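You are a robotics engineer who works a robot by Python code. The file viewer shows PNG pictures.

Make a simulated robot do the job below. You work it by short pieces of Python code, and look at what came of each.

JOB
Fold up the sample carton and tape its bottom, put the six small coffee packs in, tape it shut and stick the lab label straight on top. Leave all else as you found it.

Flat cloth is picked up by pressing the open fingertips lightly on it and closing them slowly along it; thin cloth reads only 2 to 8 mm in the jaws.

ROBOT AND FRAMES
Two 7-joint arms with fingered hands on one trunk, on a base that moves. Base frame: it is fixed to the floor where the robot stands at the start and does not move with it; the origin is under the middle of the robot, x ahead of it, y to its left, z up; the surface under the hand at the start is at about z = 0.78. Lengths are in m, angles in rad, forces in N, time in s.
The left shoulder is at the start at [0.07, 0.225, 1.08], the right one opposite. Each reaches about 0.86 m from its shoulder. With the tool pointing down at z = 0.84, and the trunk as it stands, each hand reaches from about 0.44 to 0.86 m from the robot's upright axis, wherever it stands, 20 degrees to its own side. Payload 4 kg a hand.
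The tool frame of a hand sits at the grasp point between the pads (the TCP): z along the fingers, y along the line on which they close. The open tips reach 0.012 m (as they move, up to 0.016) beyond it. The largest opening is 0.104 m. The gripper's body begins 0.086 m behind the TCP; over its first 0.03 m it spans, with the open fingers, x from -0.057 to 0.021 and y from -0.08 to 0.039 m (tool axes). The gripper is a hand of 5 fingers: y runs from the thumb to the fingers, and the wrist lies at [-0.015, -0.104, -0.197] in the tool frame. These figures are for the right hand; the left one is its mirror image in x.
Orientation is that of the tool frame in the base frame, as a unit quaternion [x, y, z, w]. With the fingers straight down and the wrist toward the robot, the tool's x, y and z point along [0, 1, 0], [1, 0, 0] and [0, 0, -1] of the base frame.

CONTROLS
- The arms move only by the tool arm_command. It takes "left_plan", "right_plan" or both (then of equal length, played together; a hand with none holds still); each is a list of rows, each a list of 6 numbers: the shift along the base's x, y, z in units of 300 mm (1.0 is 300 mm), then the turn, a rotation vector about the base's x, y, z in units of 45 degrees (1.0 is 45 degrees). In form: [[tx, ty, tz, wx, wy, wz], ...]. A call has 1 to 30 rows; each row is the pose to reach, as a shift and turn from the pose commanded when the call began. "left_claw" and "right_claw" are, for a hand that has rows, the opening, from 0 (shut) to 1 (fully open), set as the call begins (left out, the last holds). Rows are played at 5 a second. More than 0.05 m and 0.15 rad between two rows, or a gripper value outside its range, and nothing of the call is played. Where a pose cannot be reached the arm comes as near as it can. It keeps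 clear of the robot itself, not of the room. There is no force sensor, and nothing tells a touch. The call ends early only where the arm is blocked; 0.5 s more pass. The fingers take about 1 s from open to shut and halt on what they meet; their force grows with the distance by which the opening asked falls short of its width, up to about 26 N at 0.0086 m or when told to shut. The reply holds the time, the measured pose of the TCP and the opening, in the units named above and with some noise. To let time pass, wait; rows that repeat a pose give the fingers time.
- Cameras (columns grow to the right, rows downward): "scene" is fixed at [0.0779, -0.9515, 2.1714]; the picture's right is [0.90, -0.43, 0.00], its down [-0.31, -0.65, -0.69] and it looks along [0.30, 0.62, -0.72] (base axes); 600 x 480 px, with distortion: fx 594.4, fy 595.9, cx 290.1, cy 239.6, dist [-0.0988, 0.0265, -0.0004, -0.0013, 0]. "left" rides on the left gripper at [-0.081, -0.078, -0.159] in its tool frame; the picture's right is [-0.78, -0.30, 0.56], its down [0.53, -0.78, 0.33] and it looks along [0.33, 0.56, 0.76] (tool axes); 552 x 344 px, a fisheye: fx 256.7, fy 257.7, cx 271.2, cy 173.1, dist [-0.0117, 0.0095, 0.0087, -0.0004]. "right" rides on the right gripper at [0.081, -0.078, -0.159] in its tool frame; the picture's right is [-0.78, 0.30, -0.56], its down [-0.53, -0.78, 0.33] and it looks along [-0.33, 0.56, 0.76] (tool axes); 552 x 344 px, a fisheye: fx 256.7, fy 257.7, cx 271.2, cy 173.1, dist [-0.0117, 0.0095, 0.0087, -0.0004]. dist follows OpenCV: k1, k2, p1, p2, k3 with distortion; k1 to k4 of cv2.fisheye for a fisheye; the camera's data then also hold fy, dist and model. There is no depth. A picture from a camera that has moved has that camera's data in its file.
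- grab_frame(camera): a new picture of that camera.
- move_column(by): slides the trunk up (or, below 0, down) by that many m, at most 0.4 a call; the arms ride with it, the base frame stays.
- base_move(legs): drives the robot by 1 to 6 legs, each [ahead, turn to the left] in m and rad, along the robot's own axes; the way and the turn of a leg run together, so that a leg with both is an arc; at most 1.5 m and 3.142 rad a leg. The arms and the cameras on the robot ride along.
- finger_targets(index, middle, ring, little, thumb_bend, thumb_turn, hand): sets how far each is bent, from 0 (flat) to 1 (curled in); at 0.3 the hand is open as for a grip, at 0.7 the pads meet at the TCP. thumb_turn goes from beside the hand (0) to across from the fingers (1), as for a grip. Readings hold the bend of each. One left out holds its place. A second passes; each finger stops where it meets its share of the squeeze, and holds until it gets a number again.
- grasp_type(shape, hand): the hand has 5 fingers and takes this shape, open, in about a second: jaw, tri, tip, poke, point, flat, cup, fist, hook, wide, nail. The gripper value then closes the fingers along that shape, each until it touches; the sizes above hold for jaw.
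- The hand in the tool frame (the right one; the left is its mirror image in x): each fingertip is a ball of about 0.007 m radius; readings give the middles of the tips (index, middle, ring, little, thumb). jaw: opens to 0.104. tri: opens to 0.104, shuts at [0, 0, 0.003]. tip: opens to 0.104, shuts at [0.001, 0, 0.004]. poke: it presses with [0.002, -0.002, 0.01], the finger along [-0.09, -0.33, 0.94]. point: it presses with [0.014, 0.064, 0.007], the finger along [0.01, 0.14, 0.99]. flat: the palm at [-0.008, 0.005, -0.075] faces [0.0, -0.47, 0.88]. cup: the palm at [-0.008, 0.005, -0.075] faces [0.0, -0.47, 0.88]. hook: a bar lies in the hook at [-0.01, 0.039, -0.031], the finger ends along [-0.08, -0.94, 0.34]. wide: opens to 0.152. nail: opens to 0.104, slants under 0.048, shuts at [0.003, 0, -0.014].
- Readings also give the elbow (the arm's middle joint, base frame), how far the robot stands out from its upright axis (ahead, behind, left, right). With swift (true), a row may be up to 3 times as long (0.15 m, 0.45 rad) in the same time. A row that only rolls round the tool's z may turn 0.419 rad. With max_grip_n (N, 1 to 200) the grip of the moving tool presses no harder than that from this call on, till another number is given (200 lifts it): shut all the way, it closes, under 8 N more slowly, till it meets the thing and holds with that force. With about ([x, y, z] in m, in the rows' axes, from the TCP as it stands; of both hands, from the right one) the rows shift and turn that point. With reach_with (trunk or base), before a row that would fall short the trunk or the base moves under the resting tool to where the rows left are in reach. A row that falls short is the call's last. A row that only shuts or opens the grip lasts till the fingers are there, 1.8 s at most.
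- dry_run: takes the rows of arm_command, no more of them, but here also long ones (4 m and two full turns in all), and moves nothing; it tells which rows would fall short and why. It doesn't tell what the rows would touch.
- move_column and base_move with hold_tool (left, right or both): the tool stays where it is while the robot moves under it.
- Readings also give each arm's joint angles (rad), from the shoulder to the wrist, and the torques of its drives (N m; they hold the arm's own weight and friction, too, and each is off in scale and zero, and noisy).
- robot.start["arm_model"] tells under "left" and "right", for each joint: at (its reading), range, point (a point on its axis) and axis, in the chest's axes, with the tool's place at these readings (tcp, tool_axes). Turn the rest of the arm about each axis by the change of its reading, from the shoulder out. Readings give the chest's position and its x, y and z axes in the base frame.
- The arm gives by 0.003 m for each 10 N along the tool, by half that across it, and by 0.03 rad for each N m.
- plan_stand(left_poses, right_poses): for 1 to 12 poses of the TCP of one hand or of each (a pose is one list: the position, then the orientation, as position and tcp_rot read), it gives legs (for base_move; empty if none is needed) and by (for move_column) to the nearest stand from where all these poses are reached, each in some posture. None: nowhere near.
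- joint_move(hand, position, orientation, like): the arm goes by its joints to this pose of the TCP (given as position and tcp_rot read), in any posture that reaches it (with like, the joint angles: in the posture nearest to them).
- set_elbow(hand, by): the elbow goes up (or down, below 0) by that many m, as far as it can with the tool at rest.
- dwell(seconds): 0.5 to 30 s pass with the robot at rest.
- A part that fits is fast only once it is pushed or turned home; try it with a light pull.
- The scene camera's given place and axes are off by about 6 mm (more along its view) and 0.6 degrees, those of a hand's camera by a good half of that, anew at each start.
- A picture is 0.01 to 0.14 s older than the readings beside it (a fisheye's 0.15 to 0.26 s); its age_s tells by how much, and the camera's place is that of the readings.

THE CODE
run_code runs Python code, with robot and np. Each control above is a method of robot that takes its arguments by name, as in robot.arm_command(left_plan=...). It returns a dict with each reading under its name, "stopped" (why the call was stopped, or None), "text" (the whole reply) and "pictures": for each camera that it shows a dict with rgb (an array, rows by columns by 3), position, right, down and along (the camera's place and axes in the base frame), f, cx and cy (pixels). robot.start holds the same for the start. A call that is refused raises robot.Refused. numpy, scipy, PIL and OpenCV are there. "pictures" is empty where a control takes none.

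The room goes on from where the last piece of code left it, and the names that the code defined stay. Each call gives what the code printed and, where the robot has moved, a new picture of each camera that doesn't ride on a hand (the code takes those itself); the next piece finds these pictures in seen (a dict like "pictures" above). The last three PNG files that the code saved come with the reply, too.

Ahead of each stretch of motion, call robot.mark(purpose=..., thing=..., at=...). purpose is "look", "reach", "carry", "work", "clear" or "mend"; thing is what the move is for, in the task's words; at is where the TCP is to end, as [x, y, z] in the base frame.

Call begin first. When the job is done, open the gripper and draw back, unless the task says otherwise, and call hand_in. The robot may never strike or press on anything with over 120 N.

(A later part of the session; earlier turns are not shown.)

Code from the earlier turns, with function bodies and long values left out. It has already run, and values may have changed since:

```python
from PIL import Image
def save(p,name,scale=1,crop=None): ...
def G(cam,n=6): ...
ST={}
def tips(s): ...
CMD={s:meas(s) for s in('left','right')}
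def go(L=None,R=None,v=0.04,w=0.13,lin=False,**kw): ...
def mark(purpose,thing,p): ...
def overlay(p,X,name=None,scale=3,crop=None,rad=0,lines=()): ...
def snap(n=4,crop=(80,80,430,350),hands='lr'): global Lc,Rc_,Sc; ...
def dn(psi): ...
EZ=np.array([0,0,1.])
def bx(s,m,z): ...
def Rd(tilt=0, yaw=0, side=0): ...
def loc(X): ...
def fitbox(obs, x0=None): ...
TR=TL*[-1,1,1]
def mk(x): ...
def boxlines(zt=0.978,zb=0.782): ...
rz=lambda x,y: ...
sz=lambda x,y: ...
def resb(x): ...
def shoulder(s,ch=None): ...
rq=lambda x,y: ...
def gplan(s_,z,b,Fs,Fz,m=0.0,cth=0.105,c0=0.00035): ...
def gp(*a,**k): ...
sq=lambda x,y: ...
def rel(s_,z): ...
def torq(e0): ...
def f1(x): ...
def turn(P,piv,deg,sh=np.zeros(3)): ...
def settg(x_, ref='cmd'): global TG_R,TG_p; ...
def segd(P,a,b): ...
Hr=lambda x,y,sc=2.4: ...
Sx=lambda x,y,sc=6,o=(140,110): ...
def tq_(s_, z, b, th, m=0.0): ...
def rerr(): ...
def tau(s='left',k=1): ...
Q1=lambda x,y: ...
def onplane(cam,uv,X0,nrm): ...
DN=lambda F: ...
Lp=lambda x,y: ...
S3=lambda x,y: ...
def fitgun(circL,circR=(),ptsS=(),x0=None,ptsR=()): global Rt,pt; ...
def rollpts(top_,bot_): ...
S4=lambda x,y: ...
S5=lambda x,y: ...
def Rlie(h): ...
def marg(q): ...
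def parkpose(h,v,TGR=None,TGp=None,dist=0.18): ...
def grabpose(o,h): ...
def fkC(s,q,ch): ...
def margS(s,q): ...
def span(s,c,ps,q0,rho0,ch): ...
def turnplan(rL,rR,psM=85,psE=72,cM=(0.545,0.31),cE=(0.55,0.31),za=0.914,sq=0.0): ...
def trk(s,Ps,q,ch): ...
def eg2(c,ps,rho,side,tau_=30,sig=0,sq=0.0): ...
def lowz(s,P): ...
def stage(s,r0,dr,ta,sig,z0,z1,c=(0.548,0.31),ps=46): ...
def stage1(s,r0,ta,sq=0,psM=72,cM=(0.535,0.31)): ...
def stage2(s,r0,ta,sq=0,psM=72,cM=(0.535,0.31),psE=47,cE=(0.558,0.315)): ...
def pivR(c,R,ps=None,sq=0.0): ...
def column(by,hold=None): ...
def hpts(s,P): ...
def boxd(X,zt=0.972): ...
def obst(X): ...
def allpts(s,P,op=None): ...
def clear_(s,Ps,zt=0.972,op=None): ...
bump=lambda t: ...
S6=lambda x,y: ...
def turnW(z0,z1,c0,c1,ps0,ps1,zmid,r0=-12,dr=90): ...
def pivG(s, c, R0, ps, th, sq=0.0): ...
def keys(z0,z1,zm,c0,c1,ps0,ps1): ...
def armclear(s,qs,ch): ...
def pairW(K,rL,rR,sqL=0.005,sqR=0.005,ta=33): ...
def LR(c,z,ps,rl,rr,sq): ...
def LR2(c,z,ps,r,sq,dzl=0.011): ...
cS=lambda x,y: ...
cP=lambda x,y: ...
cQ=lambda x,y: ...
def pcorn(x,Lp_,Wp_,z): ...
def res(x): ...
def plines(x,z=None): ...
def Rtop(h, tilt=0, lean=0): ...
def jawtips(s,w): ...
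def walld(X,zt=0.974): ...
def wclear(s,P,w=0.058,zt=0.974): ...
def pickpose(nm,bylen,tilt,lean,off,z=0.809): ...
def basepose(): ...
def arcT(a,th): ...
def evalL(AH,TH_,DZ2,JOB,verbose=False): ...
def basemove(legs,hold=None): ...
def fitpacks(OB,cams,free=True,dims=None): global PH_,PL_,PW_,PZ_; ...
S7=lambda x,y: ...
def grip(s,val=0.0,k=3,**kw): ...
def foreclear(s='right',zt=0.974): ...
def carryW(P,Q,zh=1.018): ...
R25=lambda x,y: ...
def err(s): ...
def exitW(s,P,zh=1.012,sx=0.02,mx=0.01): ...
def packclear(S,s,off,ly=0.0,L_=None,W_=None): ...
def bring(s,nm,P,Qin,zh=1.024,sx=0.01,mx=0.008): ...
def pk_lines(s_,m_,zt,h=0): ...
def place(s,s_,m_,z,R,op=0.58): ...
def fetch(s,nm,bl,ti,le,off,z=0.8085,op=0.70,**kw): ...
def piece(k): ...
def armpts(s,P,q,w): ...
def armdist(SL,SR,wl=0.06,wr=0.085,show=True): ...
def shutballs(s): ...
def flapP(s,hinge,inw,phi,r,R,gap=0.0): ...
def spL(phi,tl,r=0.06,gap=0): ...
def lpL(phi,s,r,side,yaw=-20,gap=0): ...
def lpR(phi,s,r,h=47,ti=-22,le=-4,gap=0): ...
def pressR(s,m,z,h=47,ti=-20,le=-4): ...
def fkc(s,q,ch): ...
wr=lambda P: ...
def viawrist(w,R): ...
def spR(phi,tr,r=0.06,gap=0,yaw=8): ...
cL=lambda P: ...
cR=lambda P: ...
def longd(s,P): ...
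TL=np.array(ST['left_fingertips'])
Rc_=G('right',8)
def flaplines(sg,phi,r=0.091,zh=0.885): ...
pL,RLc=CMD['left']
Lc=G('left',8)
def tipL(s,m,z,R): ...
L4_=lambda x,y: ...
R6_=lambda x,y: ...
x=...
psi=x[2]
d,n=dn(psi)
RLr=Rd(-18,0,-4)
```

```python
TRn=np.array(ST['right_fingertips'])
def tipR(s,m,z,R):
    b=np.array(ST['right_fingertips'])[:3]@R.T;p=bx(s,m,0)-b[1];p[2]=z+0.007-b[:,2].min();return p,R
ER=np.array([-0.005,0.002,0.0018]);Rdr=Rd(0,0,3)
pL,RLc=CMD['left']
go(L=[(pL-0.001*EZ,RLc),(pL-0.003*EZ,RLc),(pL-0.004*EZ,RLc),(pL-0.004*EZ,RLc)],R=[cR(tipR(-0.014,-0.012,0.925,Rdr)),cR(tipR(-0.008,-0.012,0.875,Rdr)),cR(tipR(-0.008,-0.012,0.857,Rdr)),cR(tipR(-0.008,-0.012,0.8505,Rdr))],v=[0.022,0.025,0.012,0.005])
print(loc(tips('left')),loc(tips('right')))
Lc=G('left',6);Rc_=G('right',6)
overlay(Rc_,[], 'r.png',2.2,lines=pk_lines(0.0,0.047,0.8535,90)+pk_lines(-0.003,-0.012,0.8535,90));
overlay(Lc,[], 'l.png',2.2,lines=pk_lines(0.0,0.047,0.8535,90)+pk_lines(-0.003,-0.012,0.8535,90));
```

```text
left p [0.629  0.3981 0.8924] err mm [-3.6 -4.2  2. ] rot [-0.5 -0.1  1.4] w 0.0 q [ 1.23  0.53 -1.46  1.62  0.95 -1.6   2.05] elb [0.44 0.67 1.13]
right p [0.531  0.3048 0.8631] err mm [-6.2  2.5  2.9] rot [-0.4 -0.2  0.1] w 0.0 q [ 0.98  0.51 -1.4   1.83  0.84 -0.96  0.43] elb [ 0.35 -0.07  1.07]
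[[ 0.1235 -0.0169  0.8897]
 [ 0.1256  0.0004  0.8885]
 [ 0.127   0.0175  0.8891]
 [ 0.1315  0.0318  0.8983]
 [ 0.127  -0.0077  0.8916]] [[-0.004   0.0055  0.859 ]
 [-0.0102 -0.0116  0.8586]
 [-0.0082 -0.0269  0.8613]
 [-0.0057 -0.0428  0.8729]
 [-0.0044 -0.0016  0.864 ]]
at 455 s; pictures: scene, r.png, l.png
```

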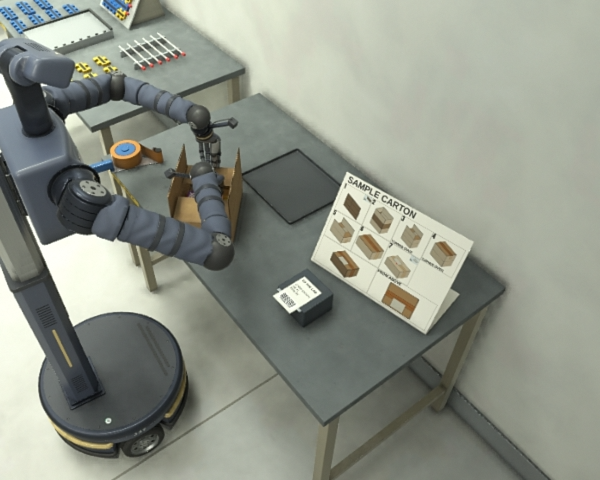

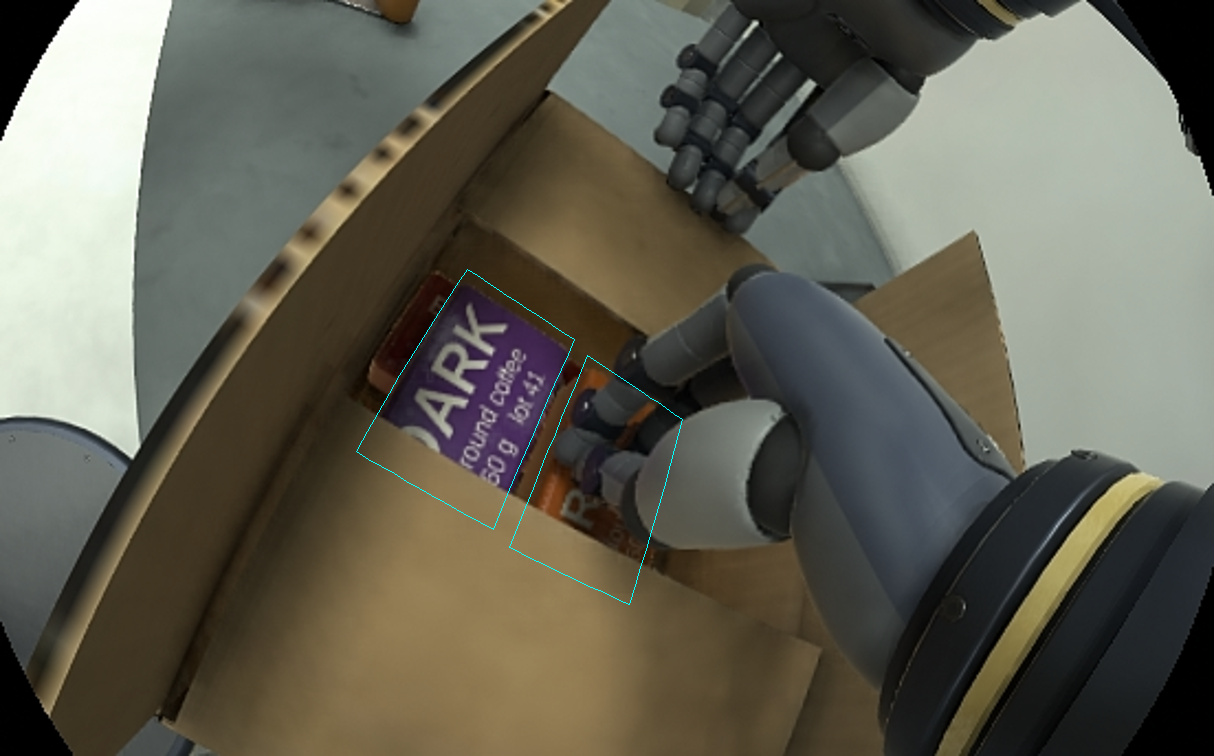

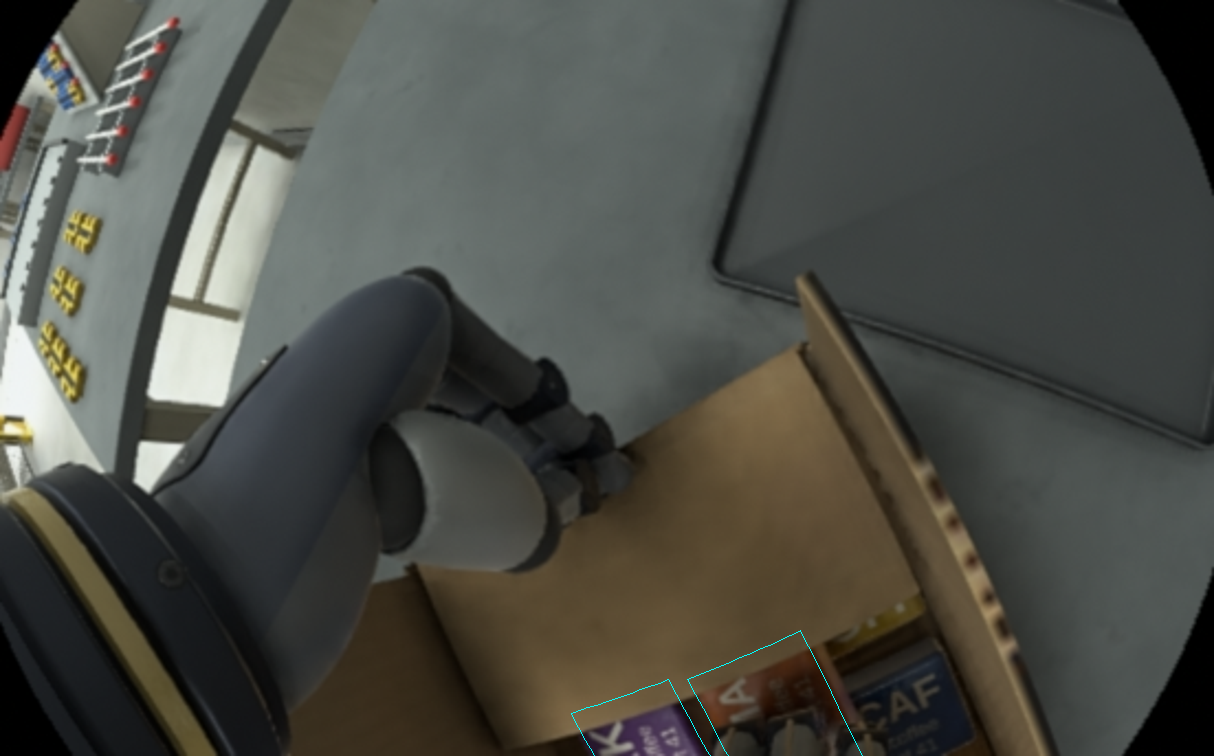

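```python
pL,RLc=CMD['left'];pR,RRc=CMD['right'];Rc0=Rc_;Lc0=Lc
go(L=[(pL-0.002*EZ,RLc)]*2,R=[(pR-0.003*EZ,RRc),(pR-0.003*EZ+0.009*d,RRc)],v=[0.003,0.003],lin=True)
print(loc(tips('left')),loc(tips('right')))
Lc=G('left',6);Rc_=G('right',6)
a=overlay(Lc0,[],None,6,(240,260,460,344),lines=pk_lines(0.0,0.047,0.852,90)+pk_lines(-0.003,-0.012,0.852,90));b=overlay(Lc,[],None,6,(240,260,460,344),lines=pk_lines(0.0,0.047,0.852,90)+pk_lines(-0.003,-0.012,0.852,90));Image.fromarray(np.vstack([a,b])).save('l.png')
a=overlay(Rc0,[],None,5,(160,100,330,290),lines=pk_lines(0.0,0.047,0.852,90)+pk_lines(-0.003,-0.012,0.852,90));b=overlay(Rc_,[],None,5,(160,100,330,290),lines=pk_lines(0.0,0.047,0.852,90)+pk_lines(-0.003,-0.012,0.852,90));Image.fromarray(np.hstack([a,b])).save('r.png')
```

```text
left p [0.629  0.3983 0.892 ] err mm [-3.6 -4.   3.6] rot [-0.5 -0.1  1.4] w 0.0 q [ 1.23  0.53 -1.46  1.62  0.95 -1.6   2.05] elb [0.44 0.67 1.13]
right p [0.5367 0.3093 0.8622] err mm [-6.5  0.3  5. ] rot [-0.3 -0.3  0. ] w 0.0 q [ 0.98  0.48 -1.4   1.8   0.84 -0.95  0.42] elb [ 0.35 -0.06  1.07]
[[ 0.1237 -0.0168  0.8893]
 [ 0.1258  0.0005  0.8881]
 [ 0.1272  0.0176  0.8887]
 [ 0.1317  0.0319  0.8979]
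 [ 0.1271 -0.0076  0.8912]] [[-0.0005  0.0068  0.8596]
 [-0.0037 -0.0135  0.8594]
 [-0.001  -0.0281  0.8604]
 [ 0.0015 -0.044   0.8719]
 [ 0.0058 -0.0019  0.8641]]
at 456 s; pictures: scene, l.png, r.png
```

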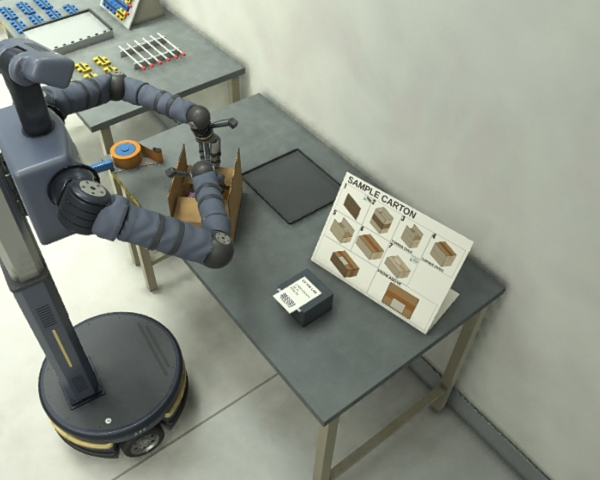

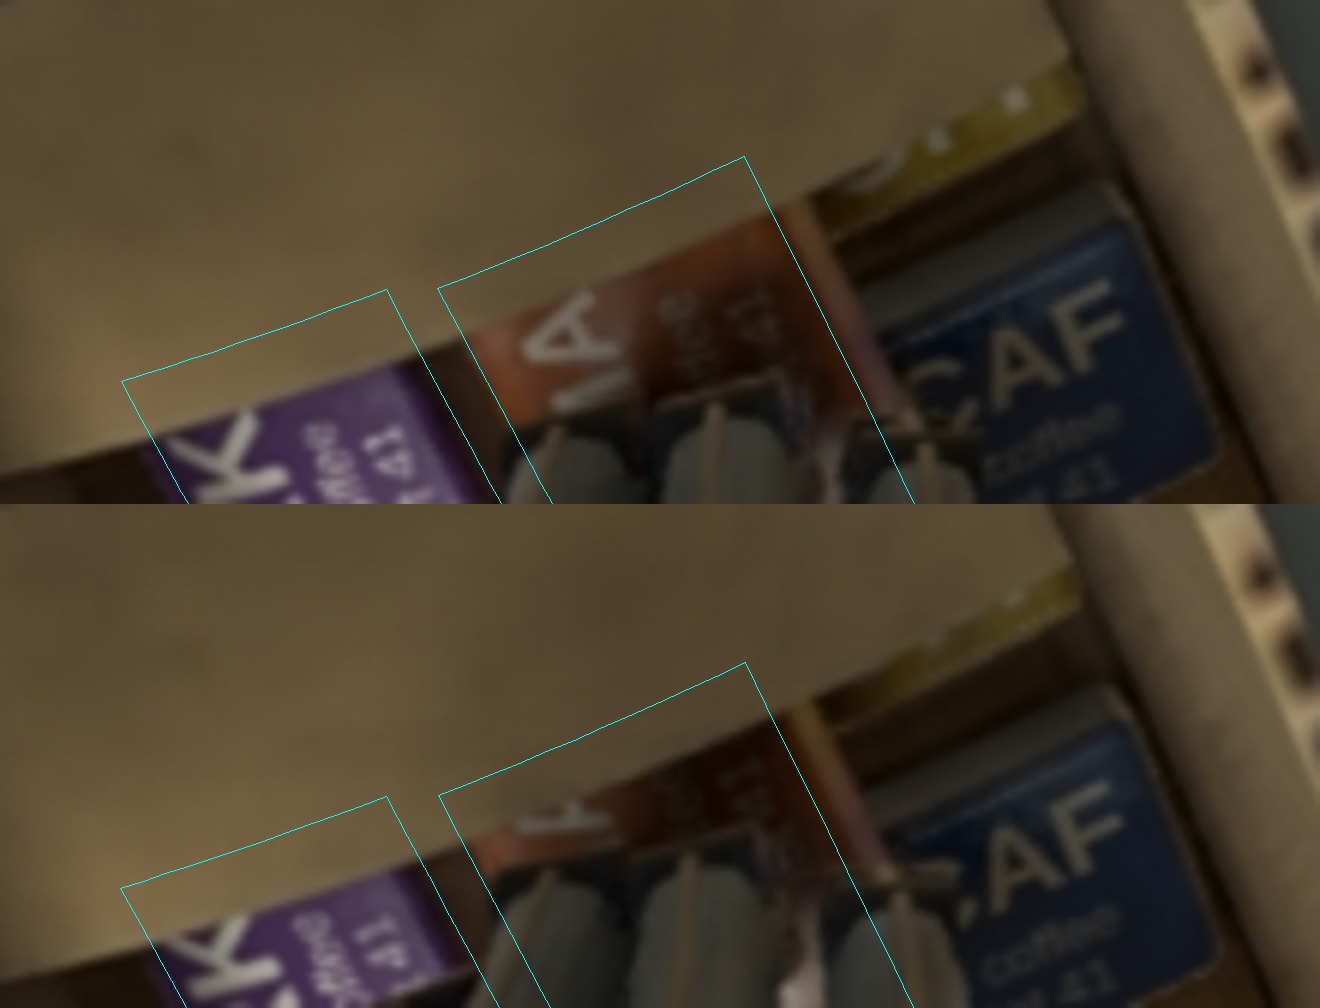

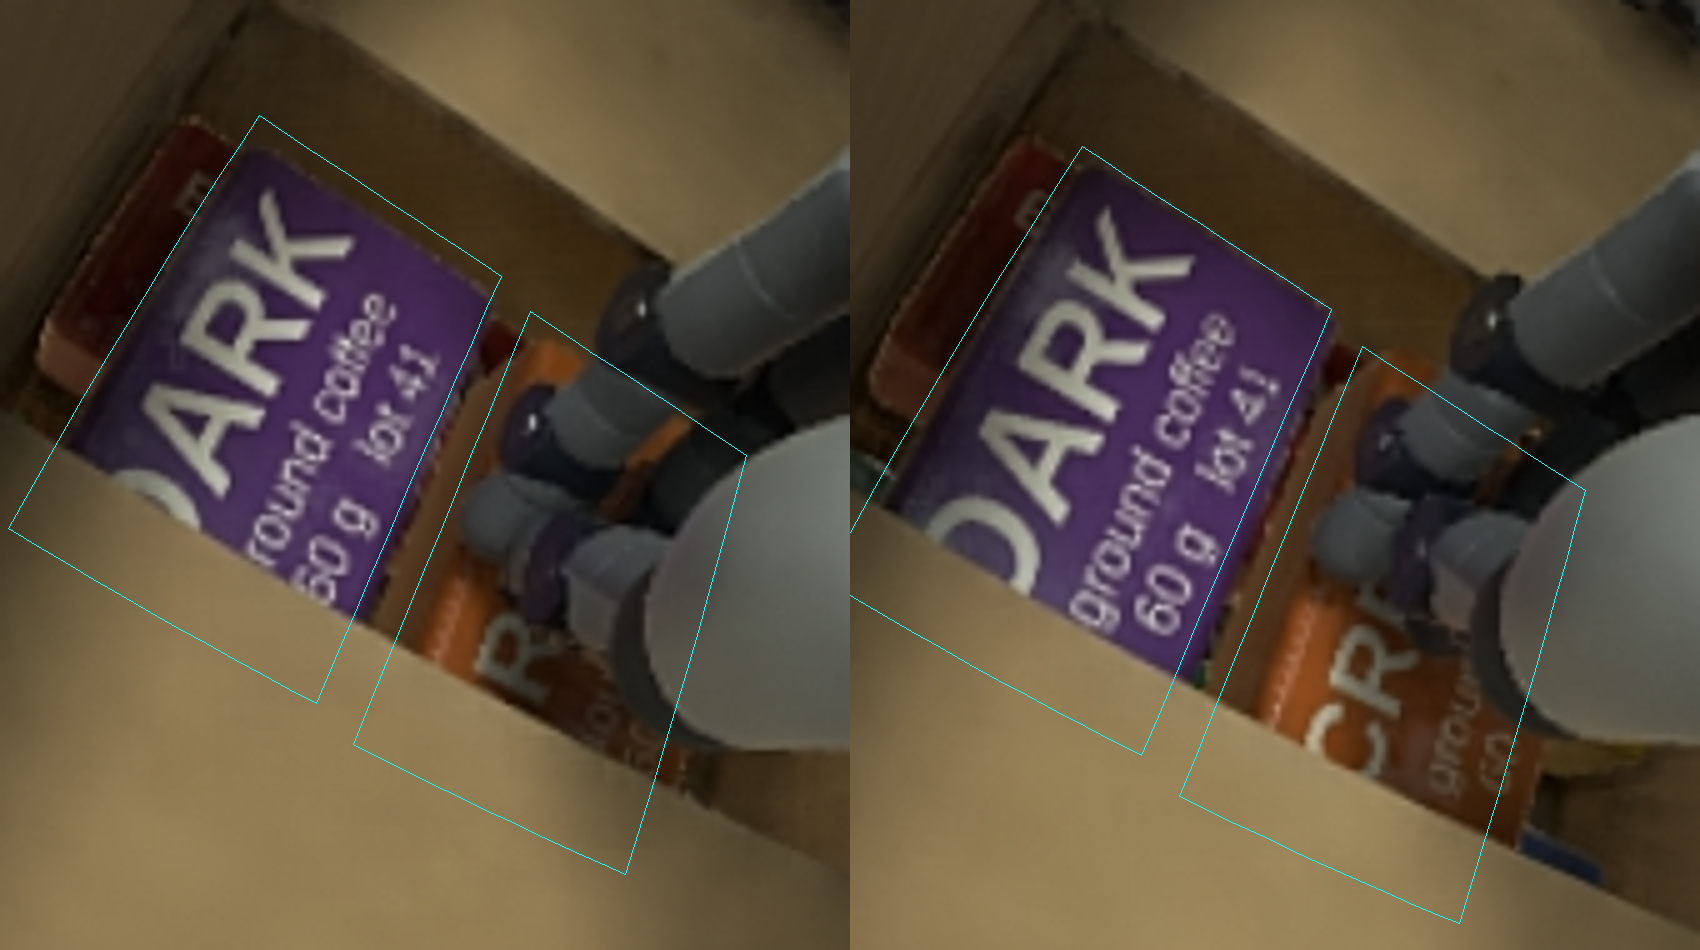

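```python
ZH=0.884;pR,RRc=CMD['right']
W=[(pR+0.02*EZ-0.001*d,RRc),cR((bx(-0.02,0.003,0.922),Rd(0,0,4))),cR((bx(-0.062,0.008,0.925),Rd(0,0,5))),cR((bx(-0.073,0.008,0.893),Rd(0,0,5))),cR((bx(-0.076,0.008,0.868),Rd(-1,0,5)))]
mark('work','near short top flap',bx(-0.085,0.008,0.852))
go(R=W,v=[0.015,0.022,0.022,0.018,0.012])
print(loc(tips('right')))
go(R=[cR((bx(-0.081,0.008,0.856),Rd(-2,0,5)))],v=0.007)
print(loc(tips('right')))
Rc_=G('right',6);Lc=G('left',6)
overlay(Rc_,[], 'r.png',4,(100,70,400,344),lines=flaplines(-1,120,0.091,0.88)+flaplines(-1,130,0.091,0.88));save(Lc,'l.png',2.2)
```

```text
right p [0.4826 0.2637 0.8745] err mm [-4.6  4.1  8.3] rot [-0.1 -0.8 -0. ] w 0.0 q [ 0.94  0.68 -1.38  2.04  0.85 -0.97  0.45] elb [ 0.31 -0.12  1.08]
[[-0.075   0.0164  0.8736]
 [-0.0784 -0.0007  0.8756]
 [-0.0711 -0.0181  0.8718]
 [-0.0685 -0.0343  0.8829]
 [-0.0572  0.0076  0.8793]]
right p [0.4829 0.2635 0.8711] err mm [-0.9  7.6 16.9] rot [ 0.2 -1.5  0.6] w 0.0 q [ 0.96  0.69 -1.4   2.03  0.86 -0.96  0.45] elb [ 0.32 -0.12  1.08]
[[-0.0743  0.015   0.8699]
 [-0.0794 -0.0016  0.8728]
 [-0.0711 -0.0185  0.8706]
 [-0.0678 -0.0346  0.8797]
 [-0.057   0.0074  0.8759]]
at 459 s; pictures: scene, r.png, l.png
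```

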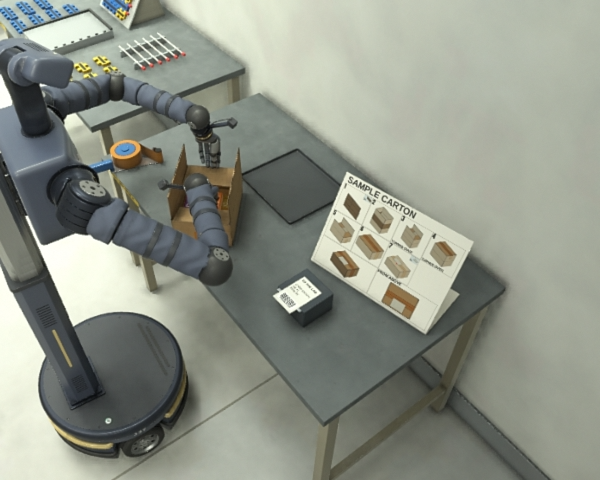

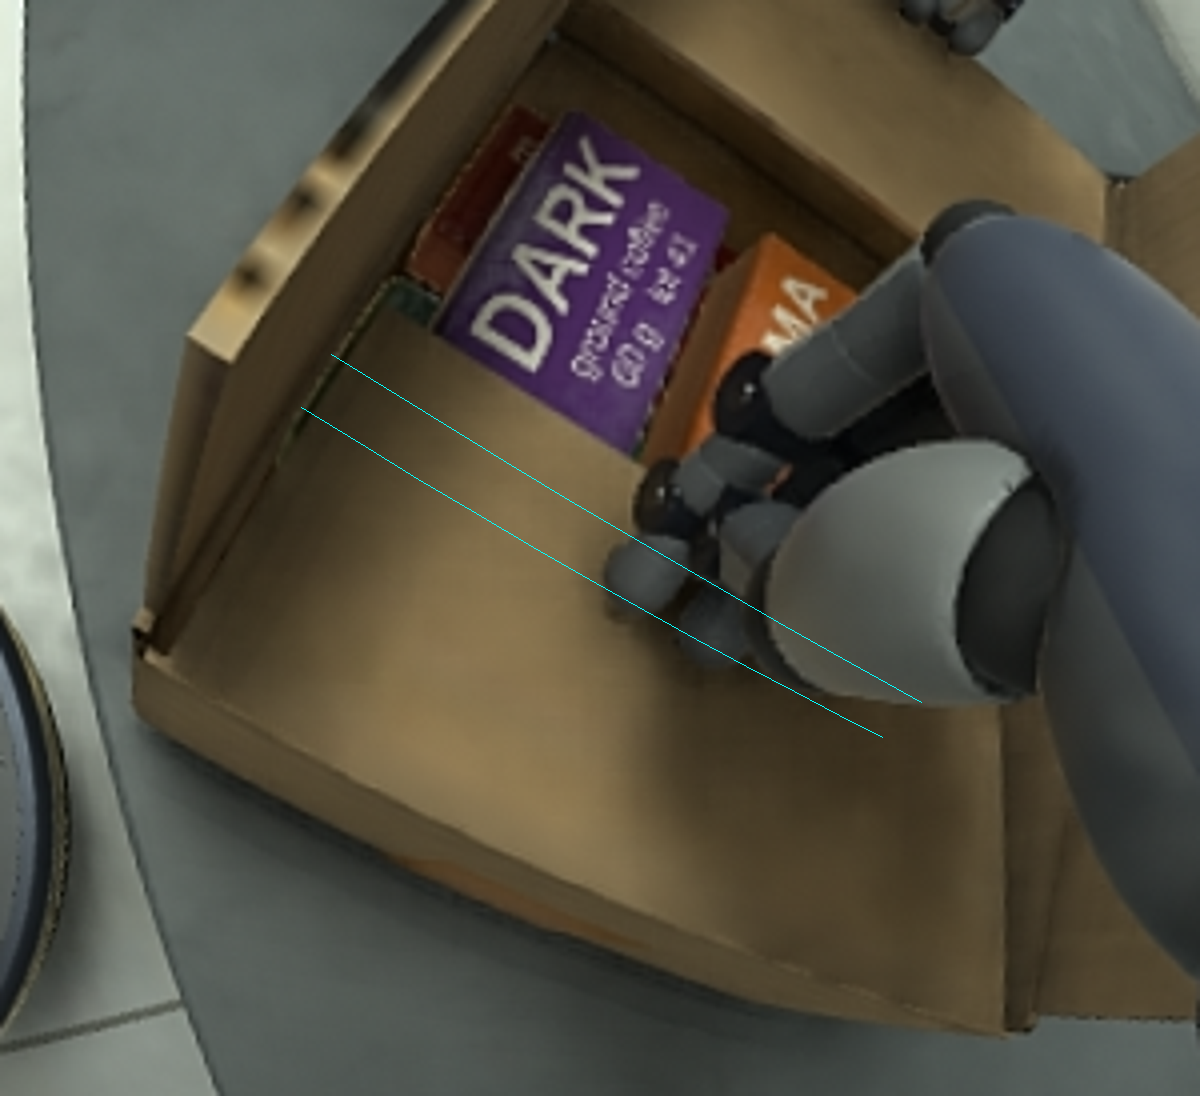

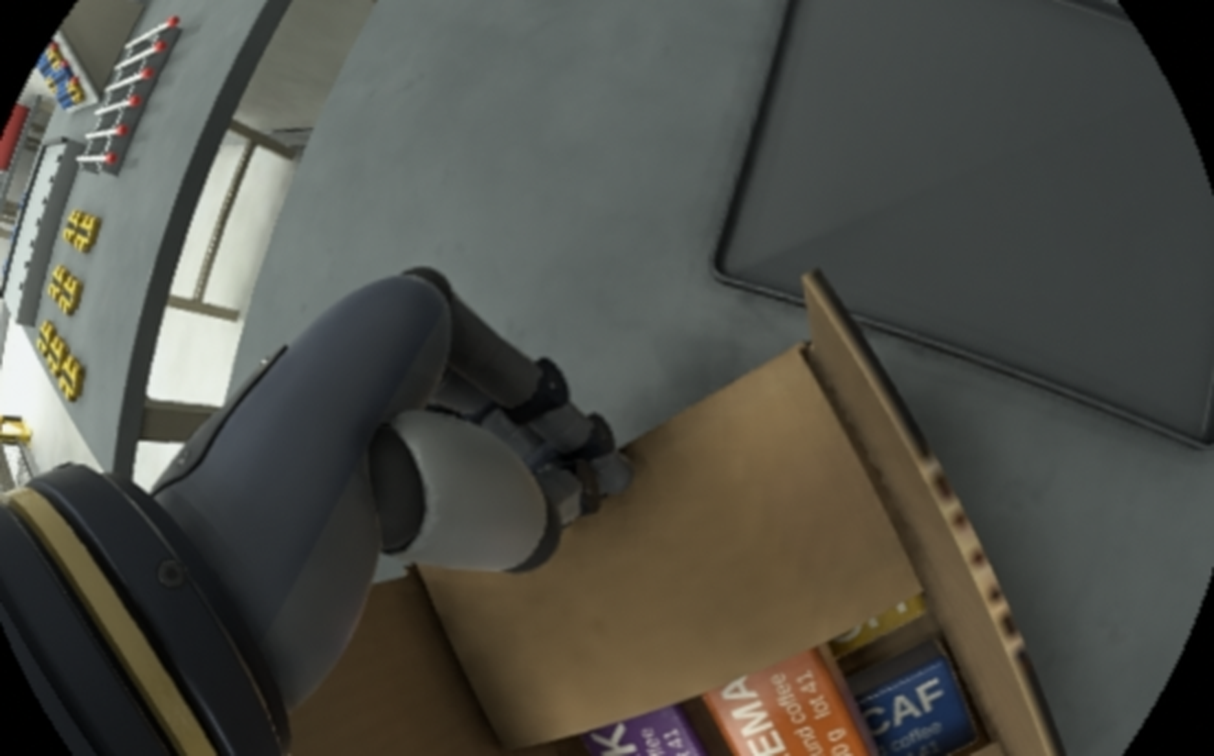

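```python
pR,RRc=CMD['right'];Rdr=Rd(0,0,4)
mark('mend','coffee pack DARK, in the near flap\'s way',bx(0.003,0.056,0.86))
def tipR(s,m,z,R):
    b=TR[:3]@R.T;p=bx(s,m,0)-b[1];p[2]=z+0.007-b[:,2].min();return p,R
W=[cR((bx(-0.074,0.008,0.89),Rd(0,0,5))),cR((bx(-0.055,0.025,0.925),Rd(0,0,5))),cR(tipR(-0.014,0.045,0.915,Rdr)),cR(tipR(-0.008,0.045,0.872,Rdr)),cR(tipR(-0.008,0.045,0.856,Rdr)),cR(tipR(-0.008,0.045,0.848,Rdr))]
print([longd('right',P) for P in W])
go(R=W,v=[0.018,0.022,0.025,0.022,0.012,0.005])
print(loc(tips('right')));Lc0=G('left',6);Sc0=G('scene',6)
pR,RRc=CMD['right']
go(R=[(pR+0.0115*d,RRc)],v=0.003,lin=True)
print(loc(tips('right')))
Lc=G('left',6);Rc_=G('right',6);save(Rc_,'r.png',2.2)
a=overlay(Lc0,[],None,6,(240,260,460,344));b=overlay(Lc,[],None,6,(240,260,460,344));Image.fromarray(np.vstack([a,b])).save('l.png')
```

```text
[0.025, 0.048, 0.022, 0.02, 0.02, 0.02]
right p [0.4909 0.3443 0.8592] err mm [-5.7  2.8  2.3] rot [ 0.1 -0.1  0.3] w 0.0 q [ 0.95  0.44 -1.44  1.91  0.72 -1.02  0.58] elb [ 0.35 -0.05  1.05]
[[-0.0101  0.0613  0.859 ]
 [-0.0132  0.0448  0.8597]
 [-0.0047  0.0293  0.8568]
 [-0.0028  0.0133  0.8679]
 [ 0.0091  0.0546  0.8645]]
right p [0.4982 0.352  0.86  ] err mm [-6.1  1.9  3.1] rot [-0.4 -0.2  0.2] w 0.0 q [ 0.95  0.41 -1.44  1.87  0.73 -1.02  0.57] elb [ 0.36 -0.04  1.05]
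[[ 0.0005  0.061   0.8598]
 [-0.0026  0.0446  0.8606]
 [ 0.0032  0.0295  0.8598]
 [ 0.0078  0.0131  0.869 ]
 [ 0.0197  0.0543  0.8652]]
at 463 s; pictures: scene, r.png, l.png
```

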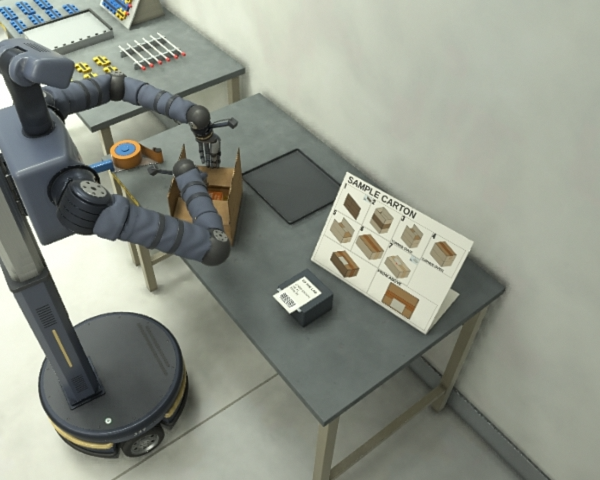

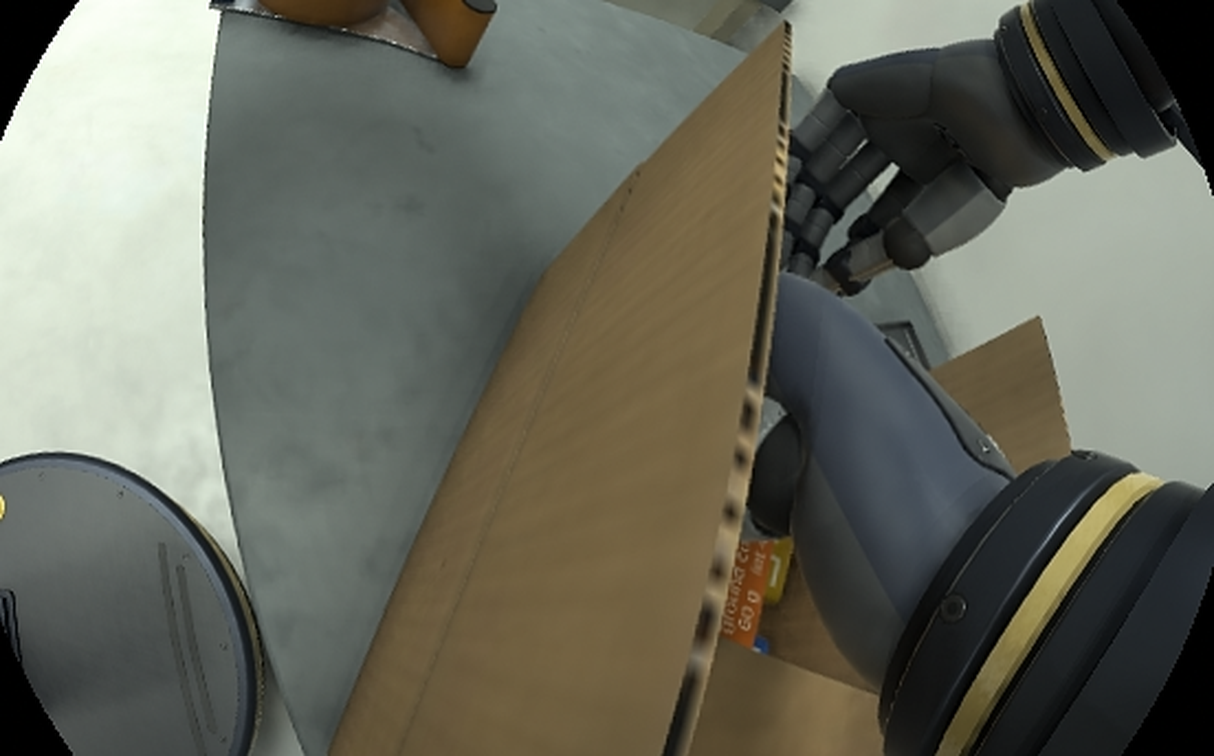

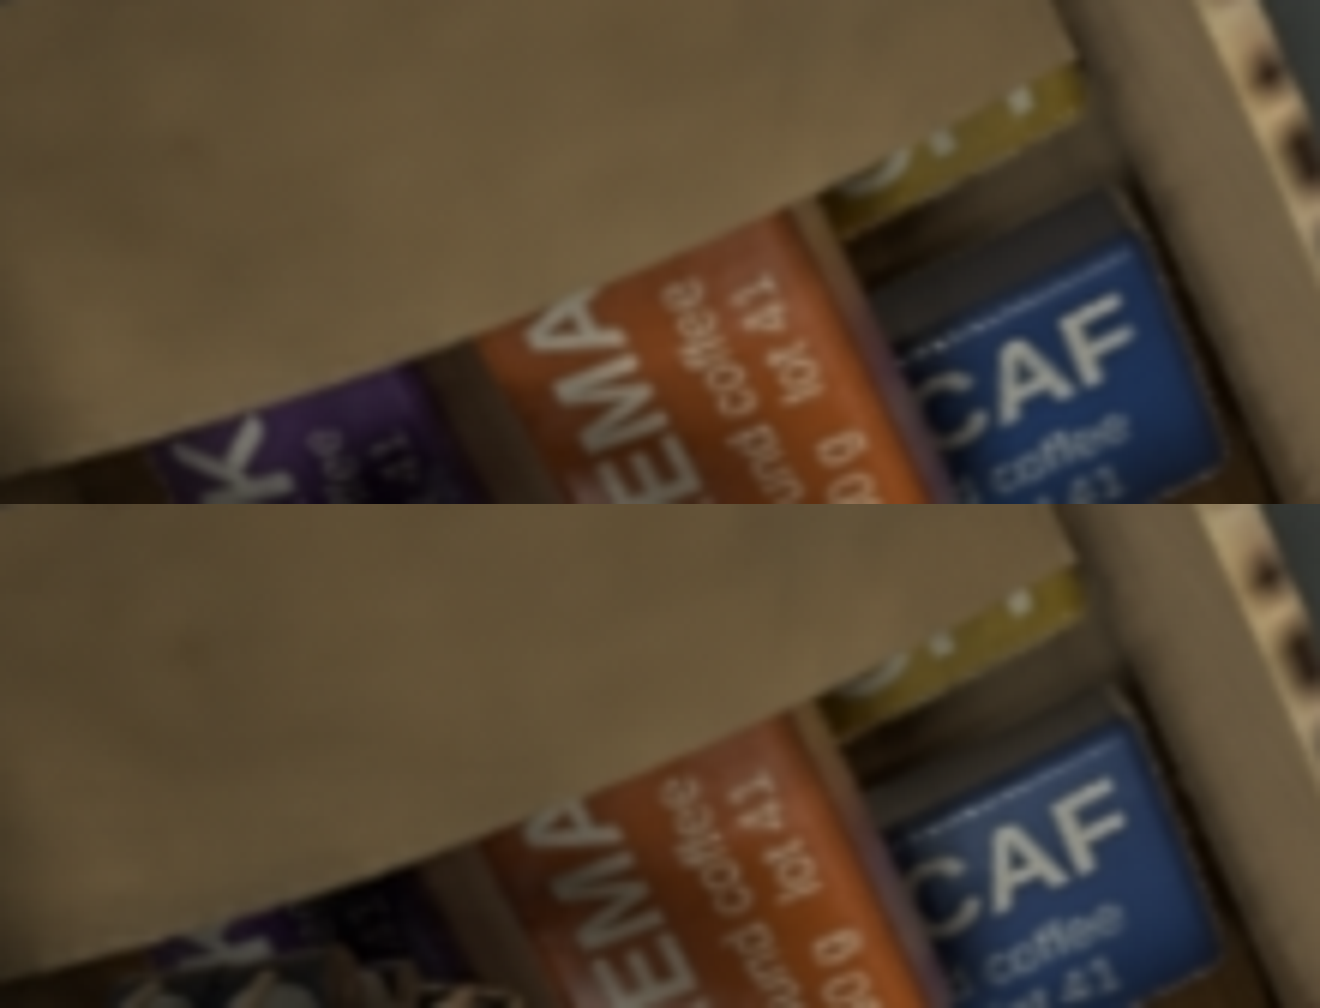

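```python
pR,RRc=CMD['right'];Rdr2=Rd(0,0,3)
a=cR(tipR(-0.012,-0.011,0.848,Rdr2))
W=[(pR+0.010*d-0.0005*EZ,RRc),(pR+0.009*d+0.012*EZ,RRc),(a[0]+0.014*EZ+0.008*n,Rdr2),a,(a[0]+0.02*d-0.0005*EZ,Rdr2)]
mark('mend','coffee packs DARK and CREMA, in the near flap\'s way',W[-1][0])
go(R=W,v=[0.004,0.008,0.02,0.006,0.004],lin=True)
print(loc(tips('right')))
Lc0=G('left',6)
pR,RRc=CMD['right']
mark('work','near short top flap',bx(-0.085,0.008,0.852))
go(R=[(pR+0.02*EZ-0.001*d,RRc),cR((bx(-0.016,0.003,0.922),Rd(0,0,4))),cR((bx(-0.062,0.008,0.925),Rd(0,0,5))),cR((bx(-0.073,0.008,0.893),Rd(0,0,5))),cR((bx(-0.074,0.008,0.876),Rd(0,0,5)))],v=[0.012,0.022,0.022,0.018,0.012])
print(loc(tips('right')))
Lc=G('left',6);Rc_=G('right',6);overlay(Rc_,[], 'r.png',4,(100,70,400,344),lines=pk_lines(0.0,0.047,0.852,90)+pk_lines(-0.003,-0.012,0.852,90))
a=overlay(Lc0,[],None,6,(240,260,460,344));b=overlay(Lc,[],None,6,(240,260,460,344));Image.fromarray(np.vstack([a,b])).save('l.png')
```

```text
right p [0.5419 0.3185 0.8588] err mm [-7.1  2.3  2.5] rot [-0.  -0.4  0. ] w 0.0 q [ 1.    0.46 -1.42  1.77  0.84 -0.94  0.42] elb [ 0.36 -0.06  1.07]
[[ 0.0041  0.0067  0.8577]
 [ 0.0014 -0.0104  0.8595]
 [ 0.0082 -0.026   0.8568]
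 [ 0.0117 -0.0417  0.8685]
 [ 0.0238 -0.0006  0.8642]]
right p [0.4829 0.2642 0.8756] err mm [-5.6  3.1  1.4] rot [-0.3 -0.5  0. ] w 0.0 q [ 0.95  0.69 -1.4   2.05  0.84 -0.96  0.48] elb [ 0.31 -0.12  1.08]
[[-0.0756  0.0146  0.8747]
 [-0.0783 -0.0026  0.876 ]
 [-0.0704 -0.0179  0.8737]
 [-0.068  -0.0342  0.884 ]
 [-0.0559  0.0071  0.8809]]
at 469 s; pictures: scene, r.png, l.png
```

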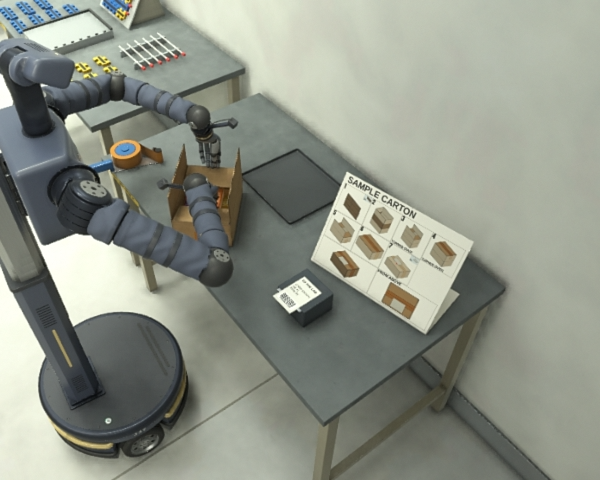

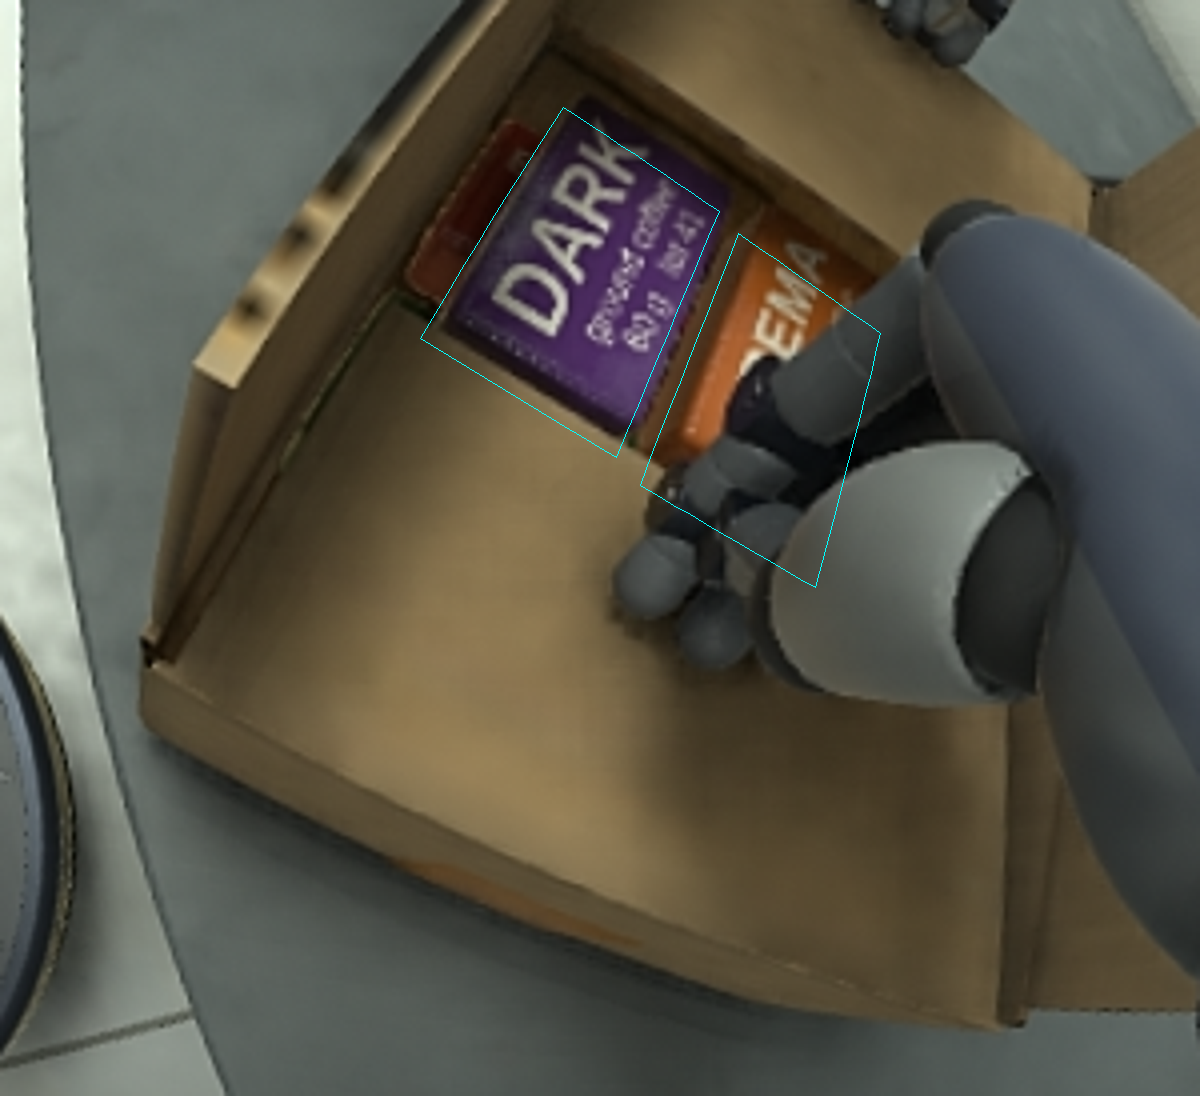

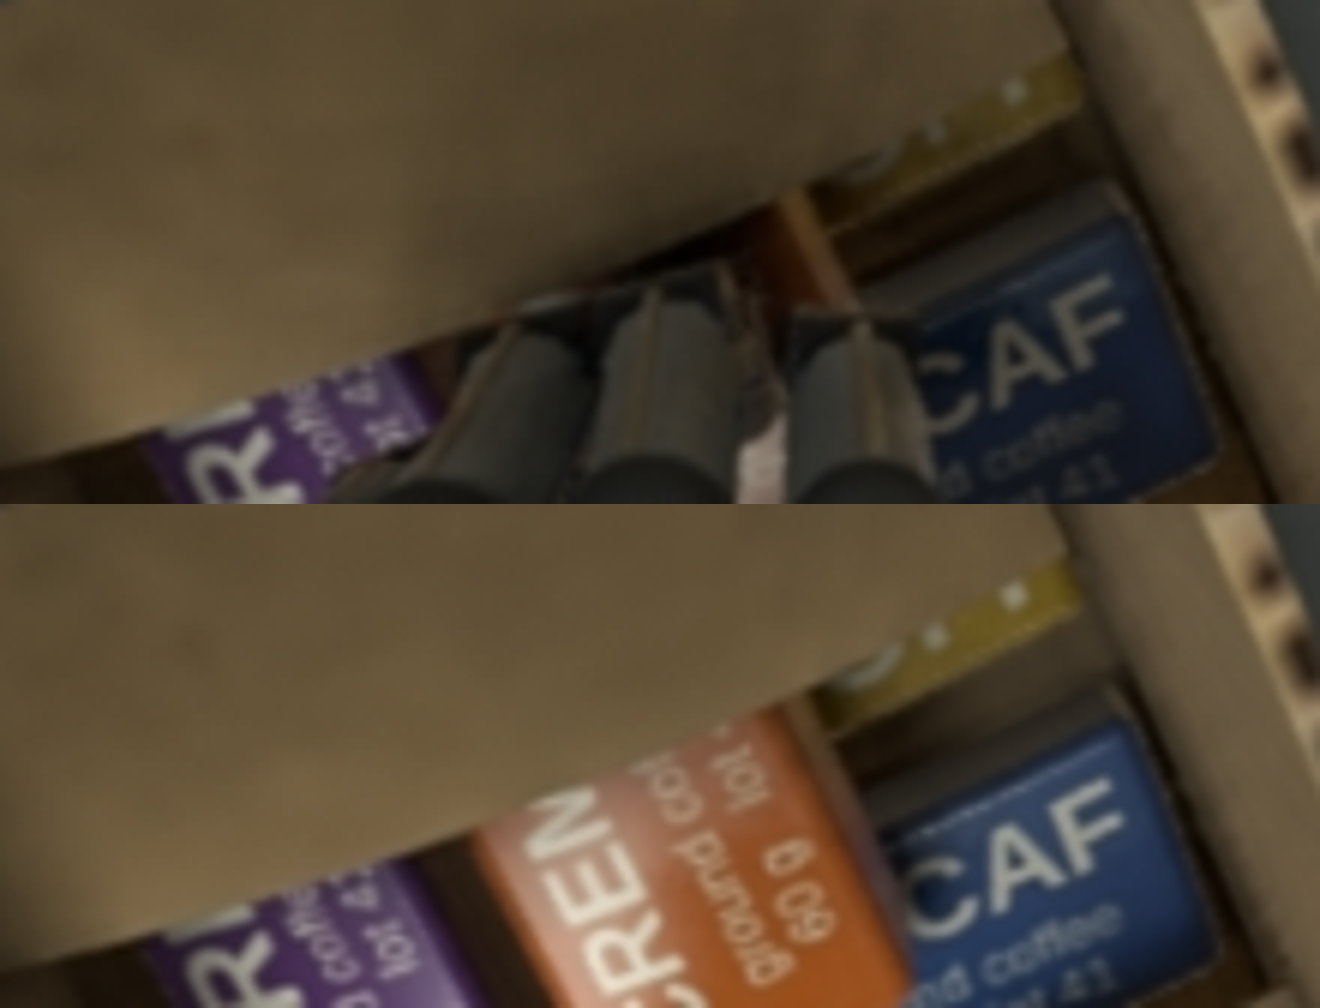

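```python
for s_,z in((-0.0755,0.863),(-0.079,0.855),(-0.083,0.849)):
    go(R=[cR((bx(s_,0.008,z),Rd(-1,0,5)))],v=0.008)
    if err('right')[2]>0.007: break
print(loc(tips('right')))
Rc_=G('right',6);overlay(Rc_,[], 'r.png',4,(100,70,400,344),lines=flaplines(-1,120,0.091,0.88)+flaplines(-1,130,0.091,0.88));
```

```text
right p [0.4805 0.263  0.8657] err mm [-7.   3.   4.5] rot [-0.3 -0.4  0. ] w 0.0 q [ 0.94  0.69 -1.41  2.03  0.84 -0.95  0.46] elb [ 0.31 -0.12  1.07]
right p [0.4783 0.2604 0.8578] err mm [-6.8  3.   4.6] rot [-0.2 -0.5  0. ] w 0.0 q [ 0.92  0.7  -1.41  2.02  0.82 -0.93  0.46] elb [ 0.31 -0.12  1.07]
right p [0.4768 0.2577 0.8512] err mm [-5.7  3.3  4. ] rot [-0.  -0.6  0.2] w 0.0 q [ 0.91  0.7  -1.42  2.02  0.81 -0.92  0.45] elb [ 0.3  -0.12  1.07]
[[-0.0813  0.0156  0.8494]
 [-0.0869 -0.0022  0.8502]
 [-0.083  -0.0171  0.8489]
 [-0.0797 -0.0342  0.8597]
 [-0.0665  0.0072  0.8568]]
at 471 s; pictures: scene, r.png
```

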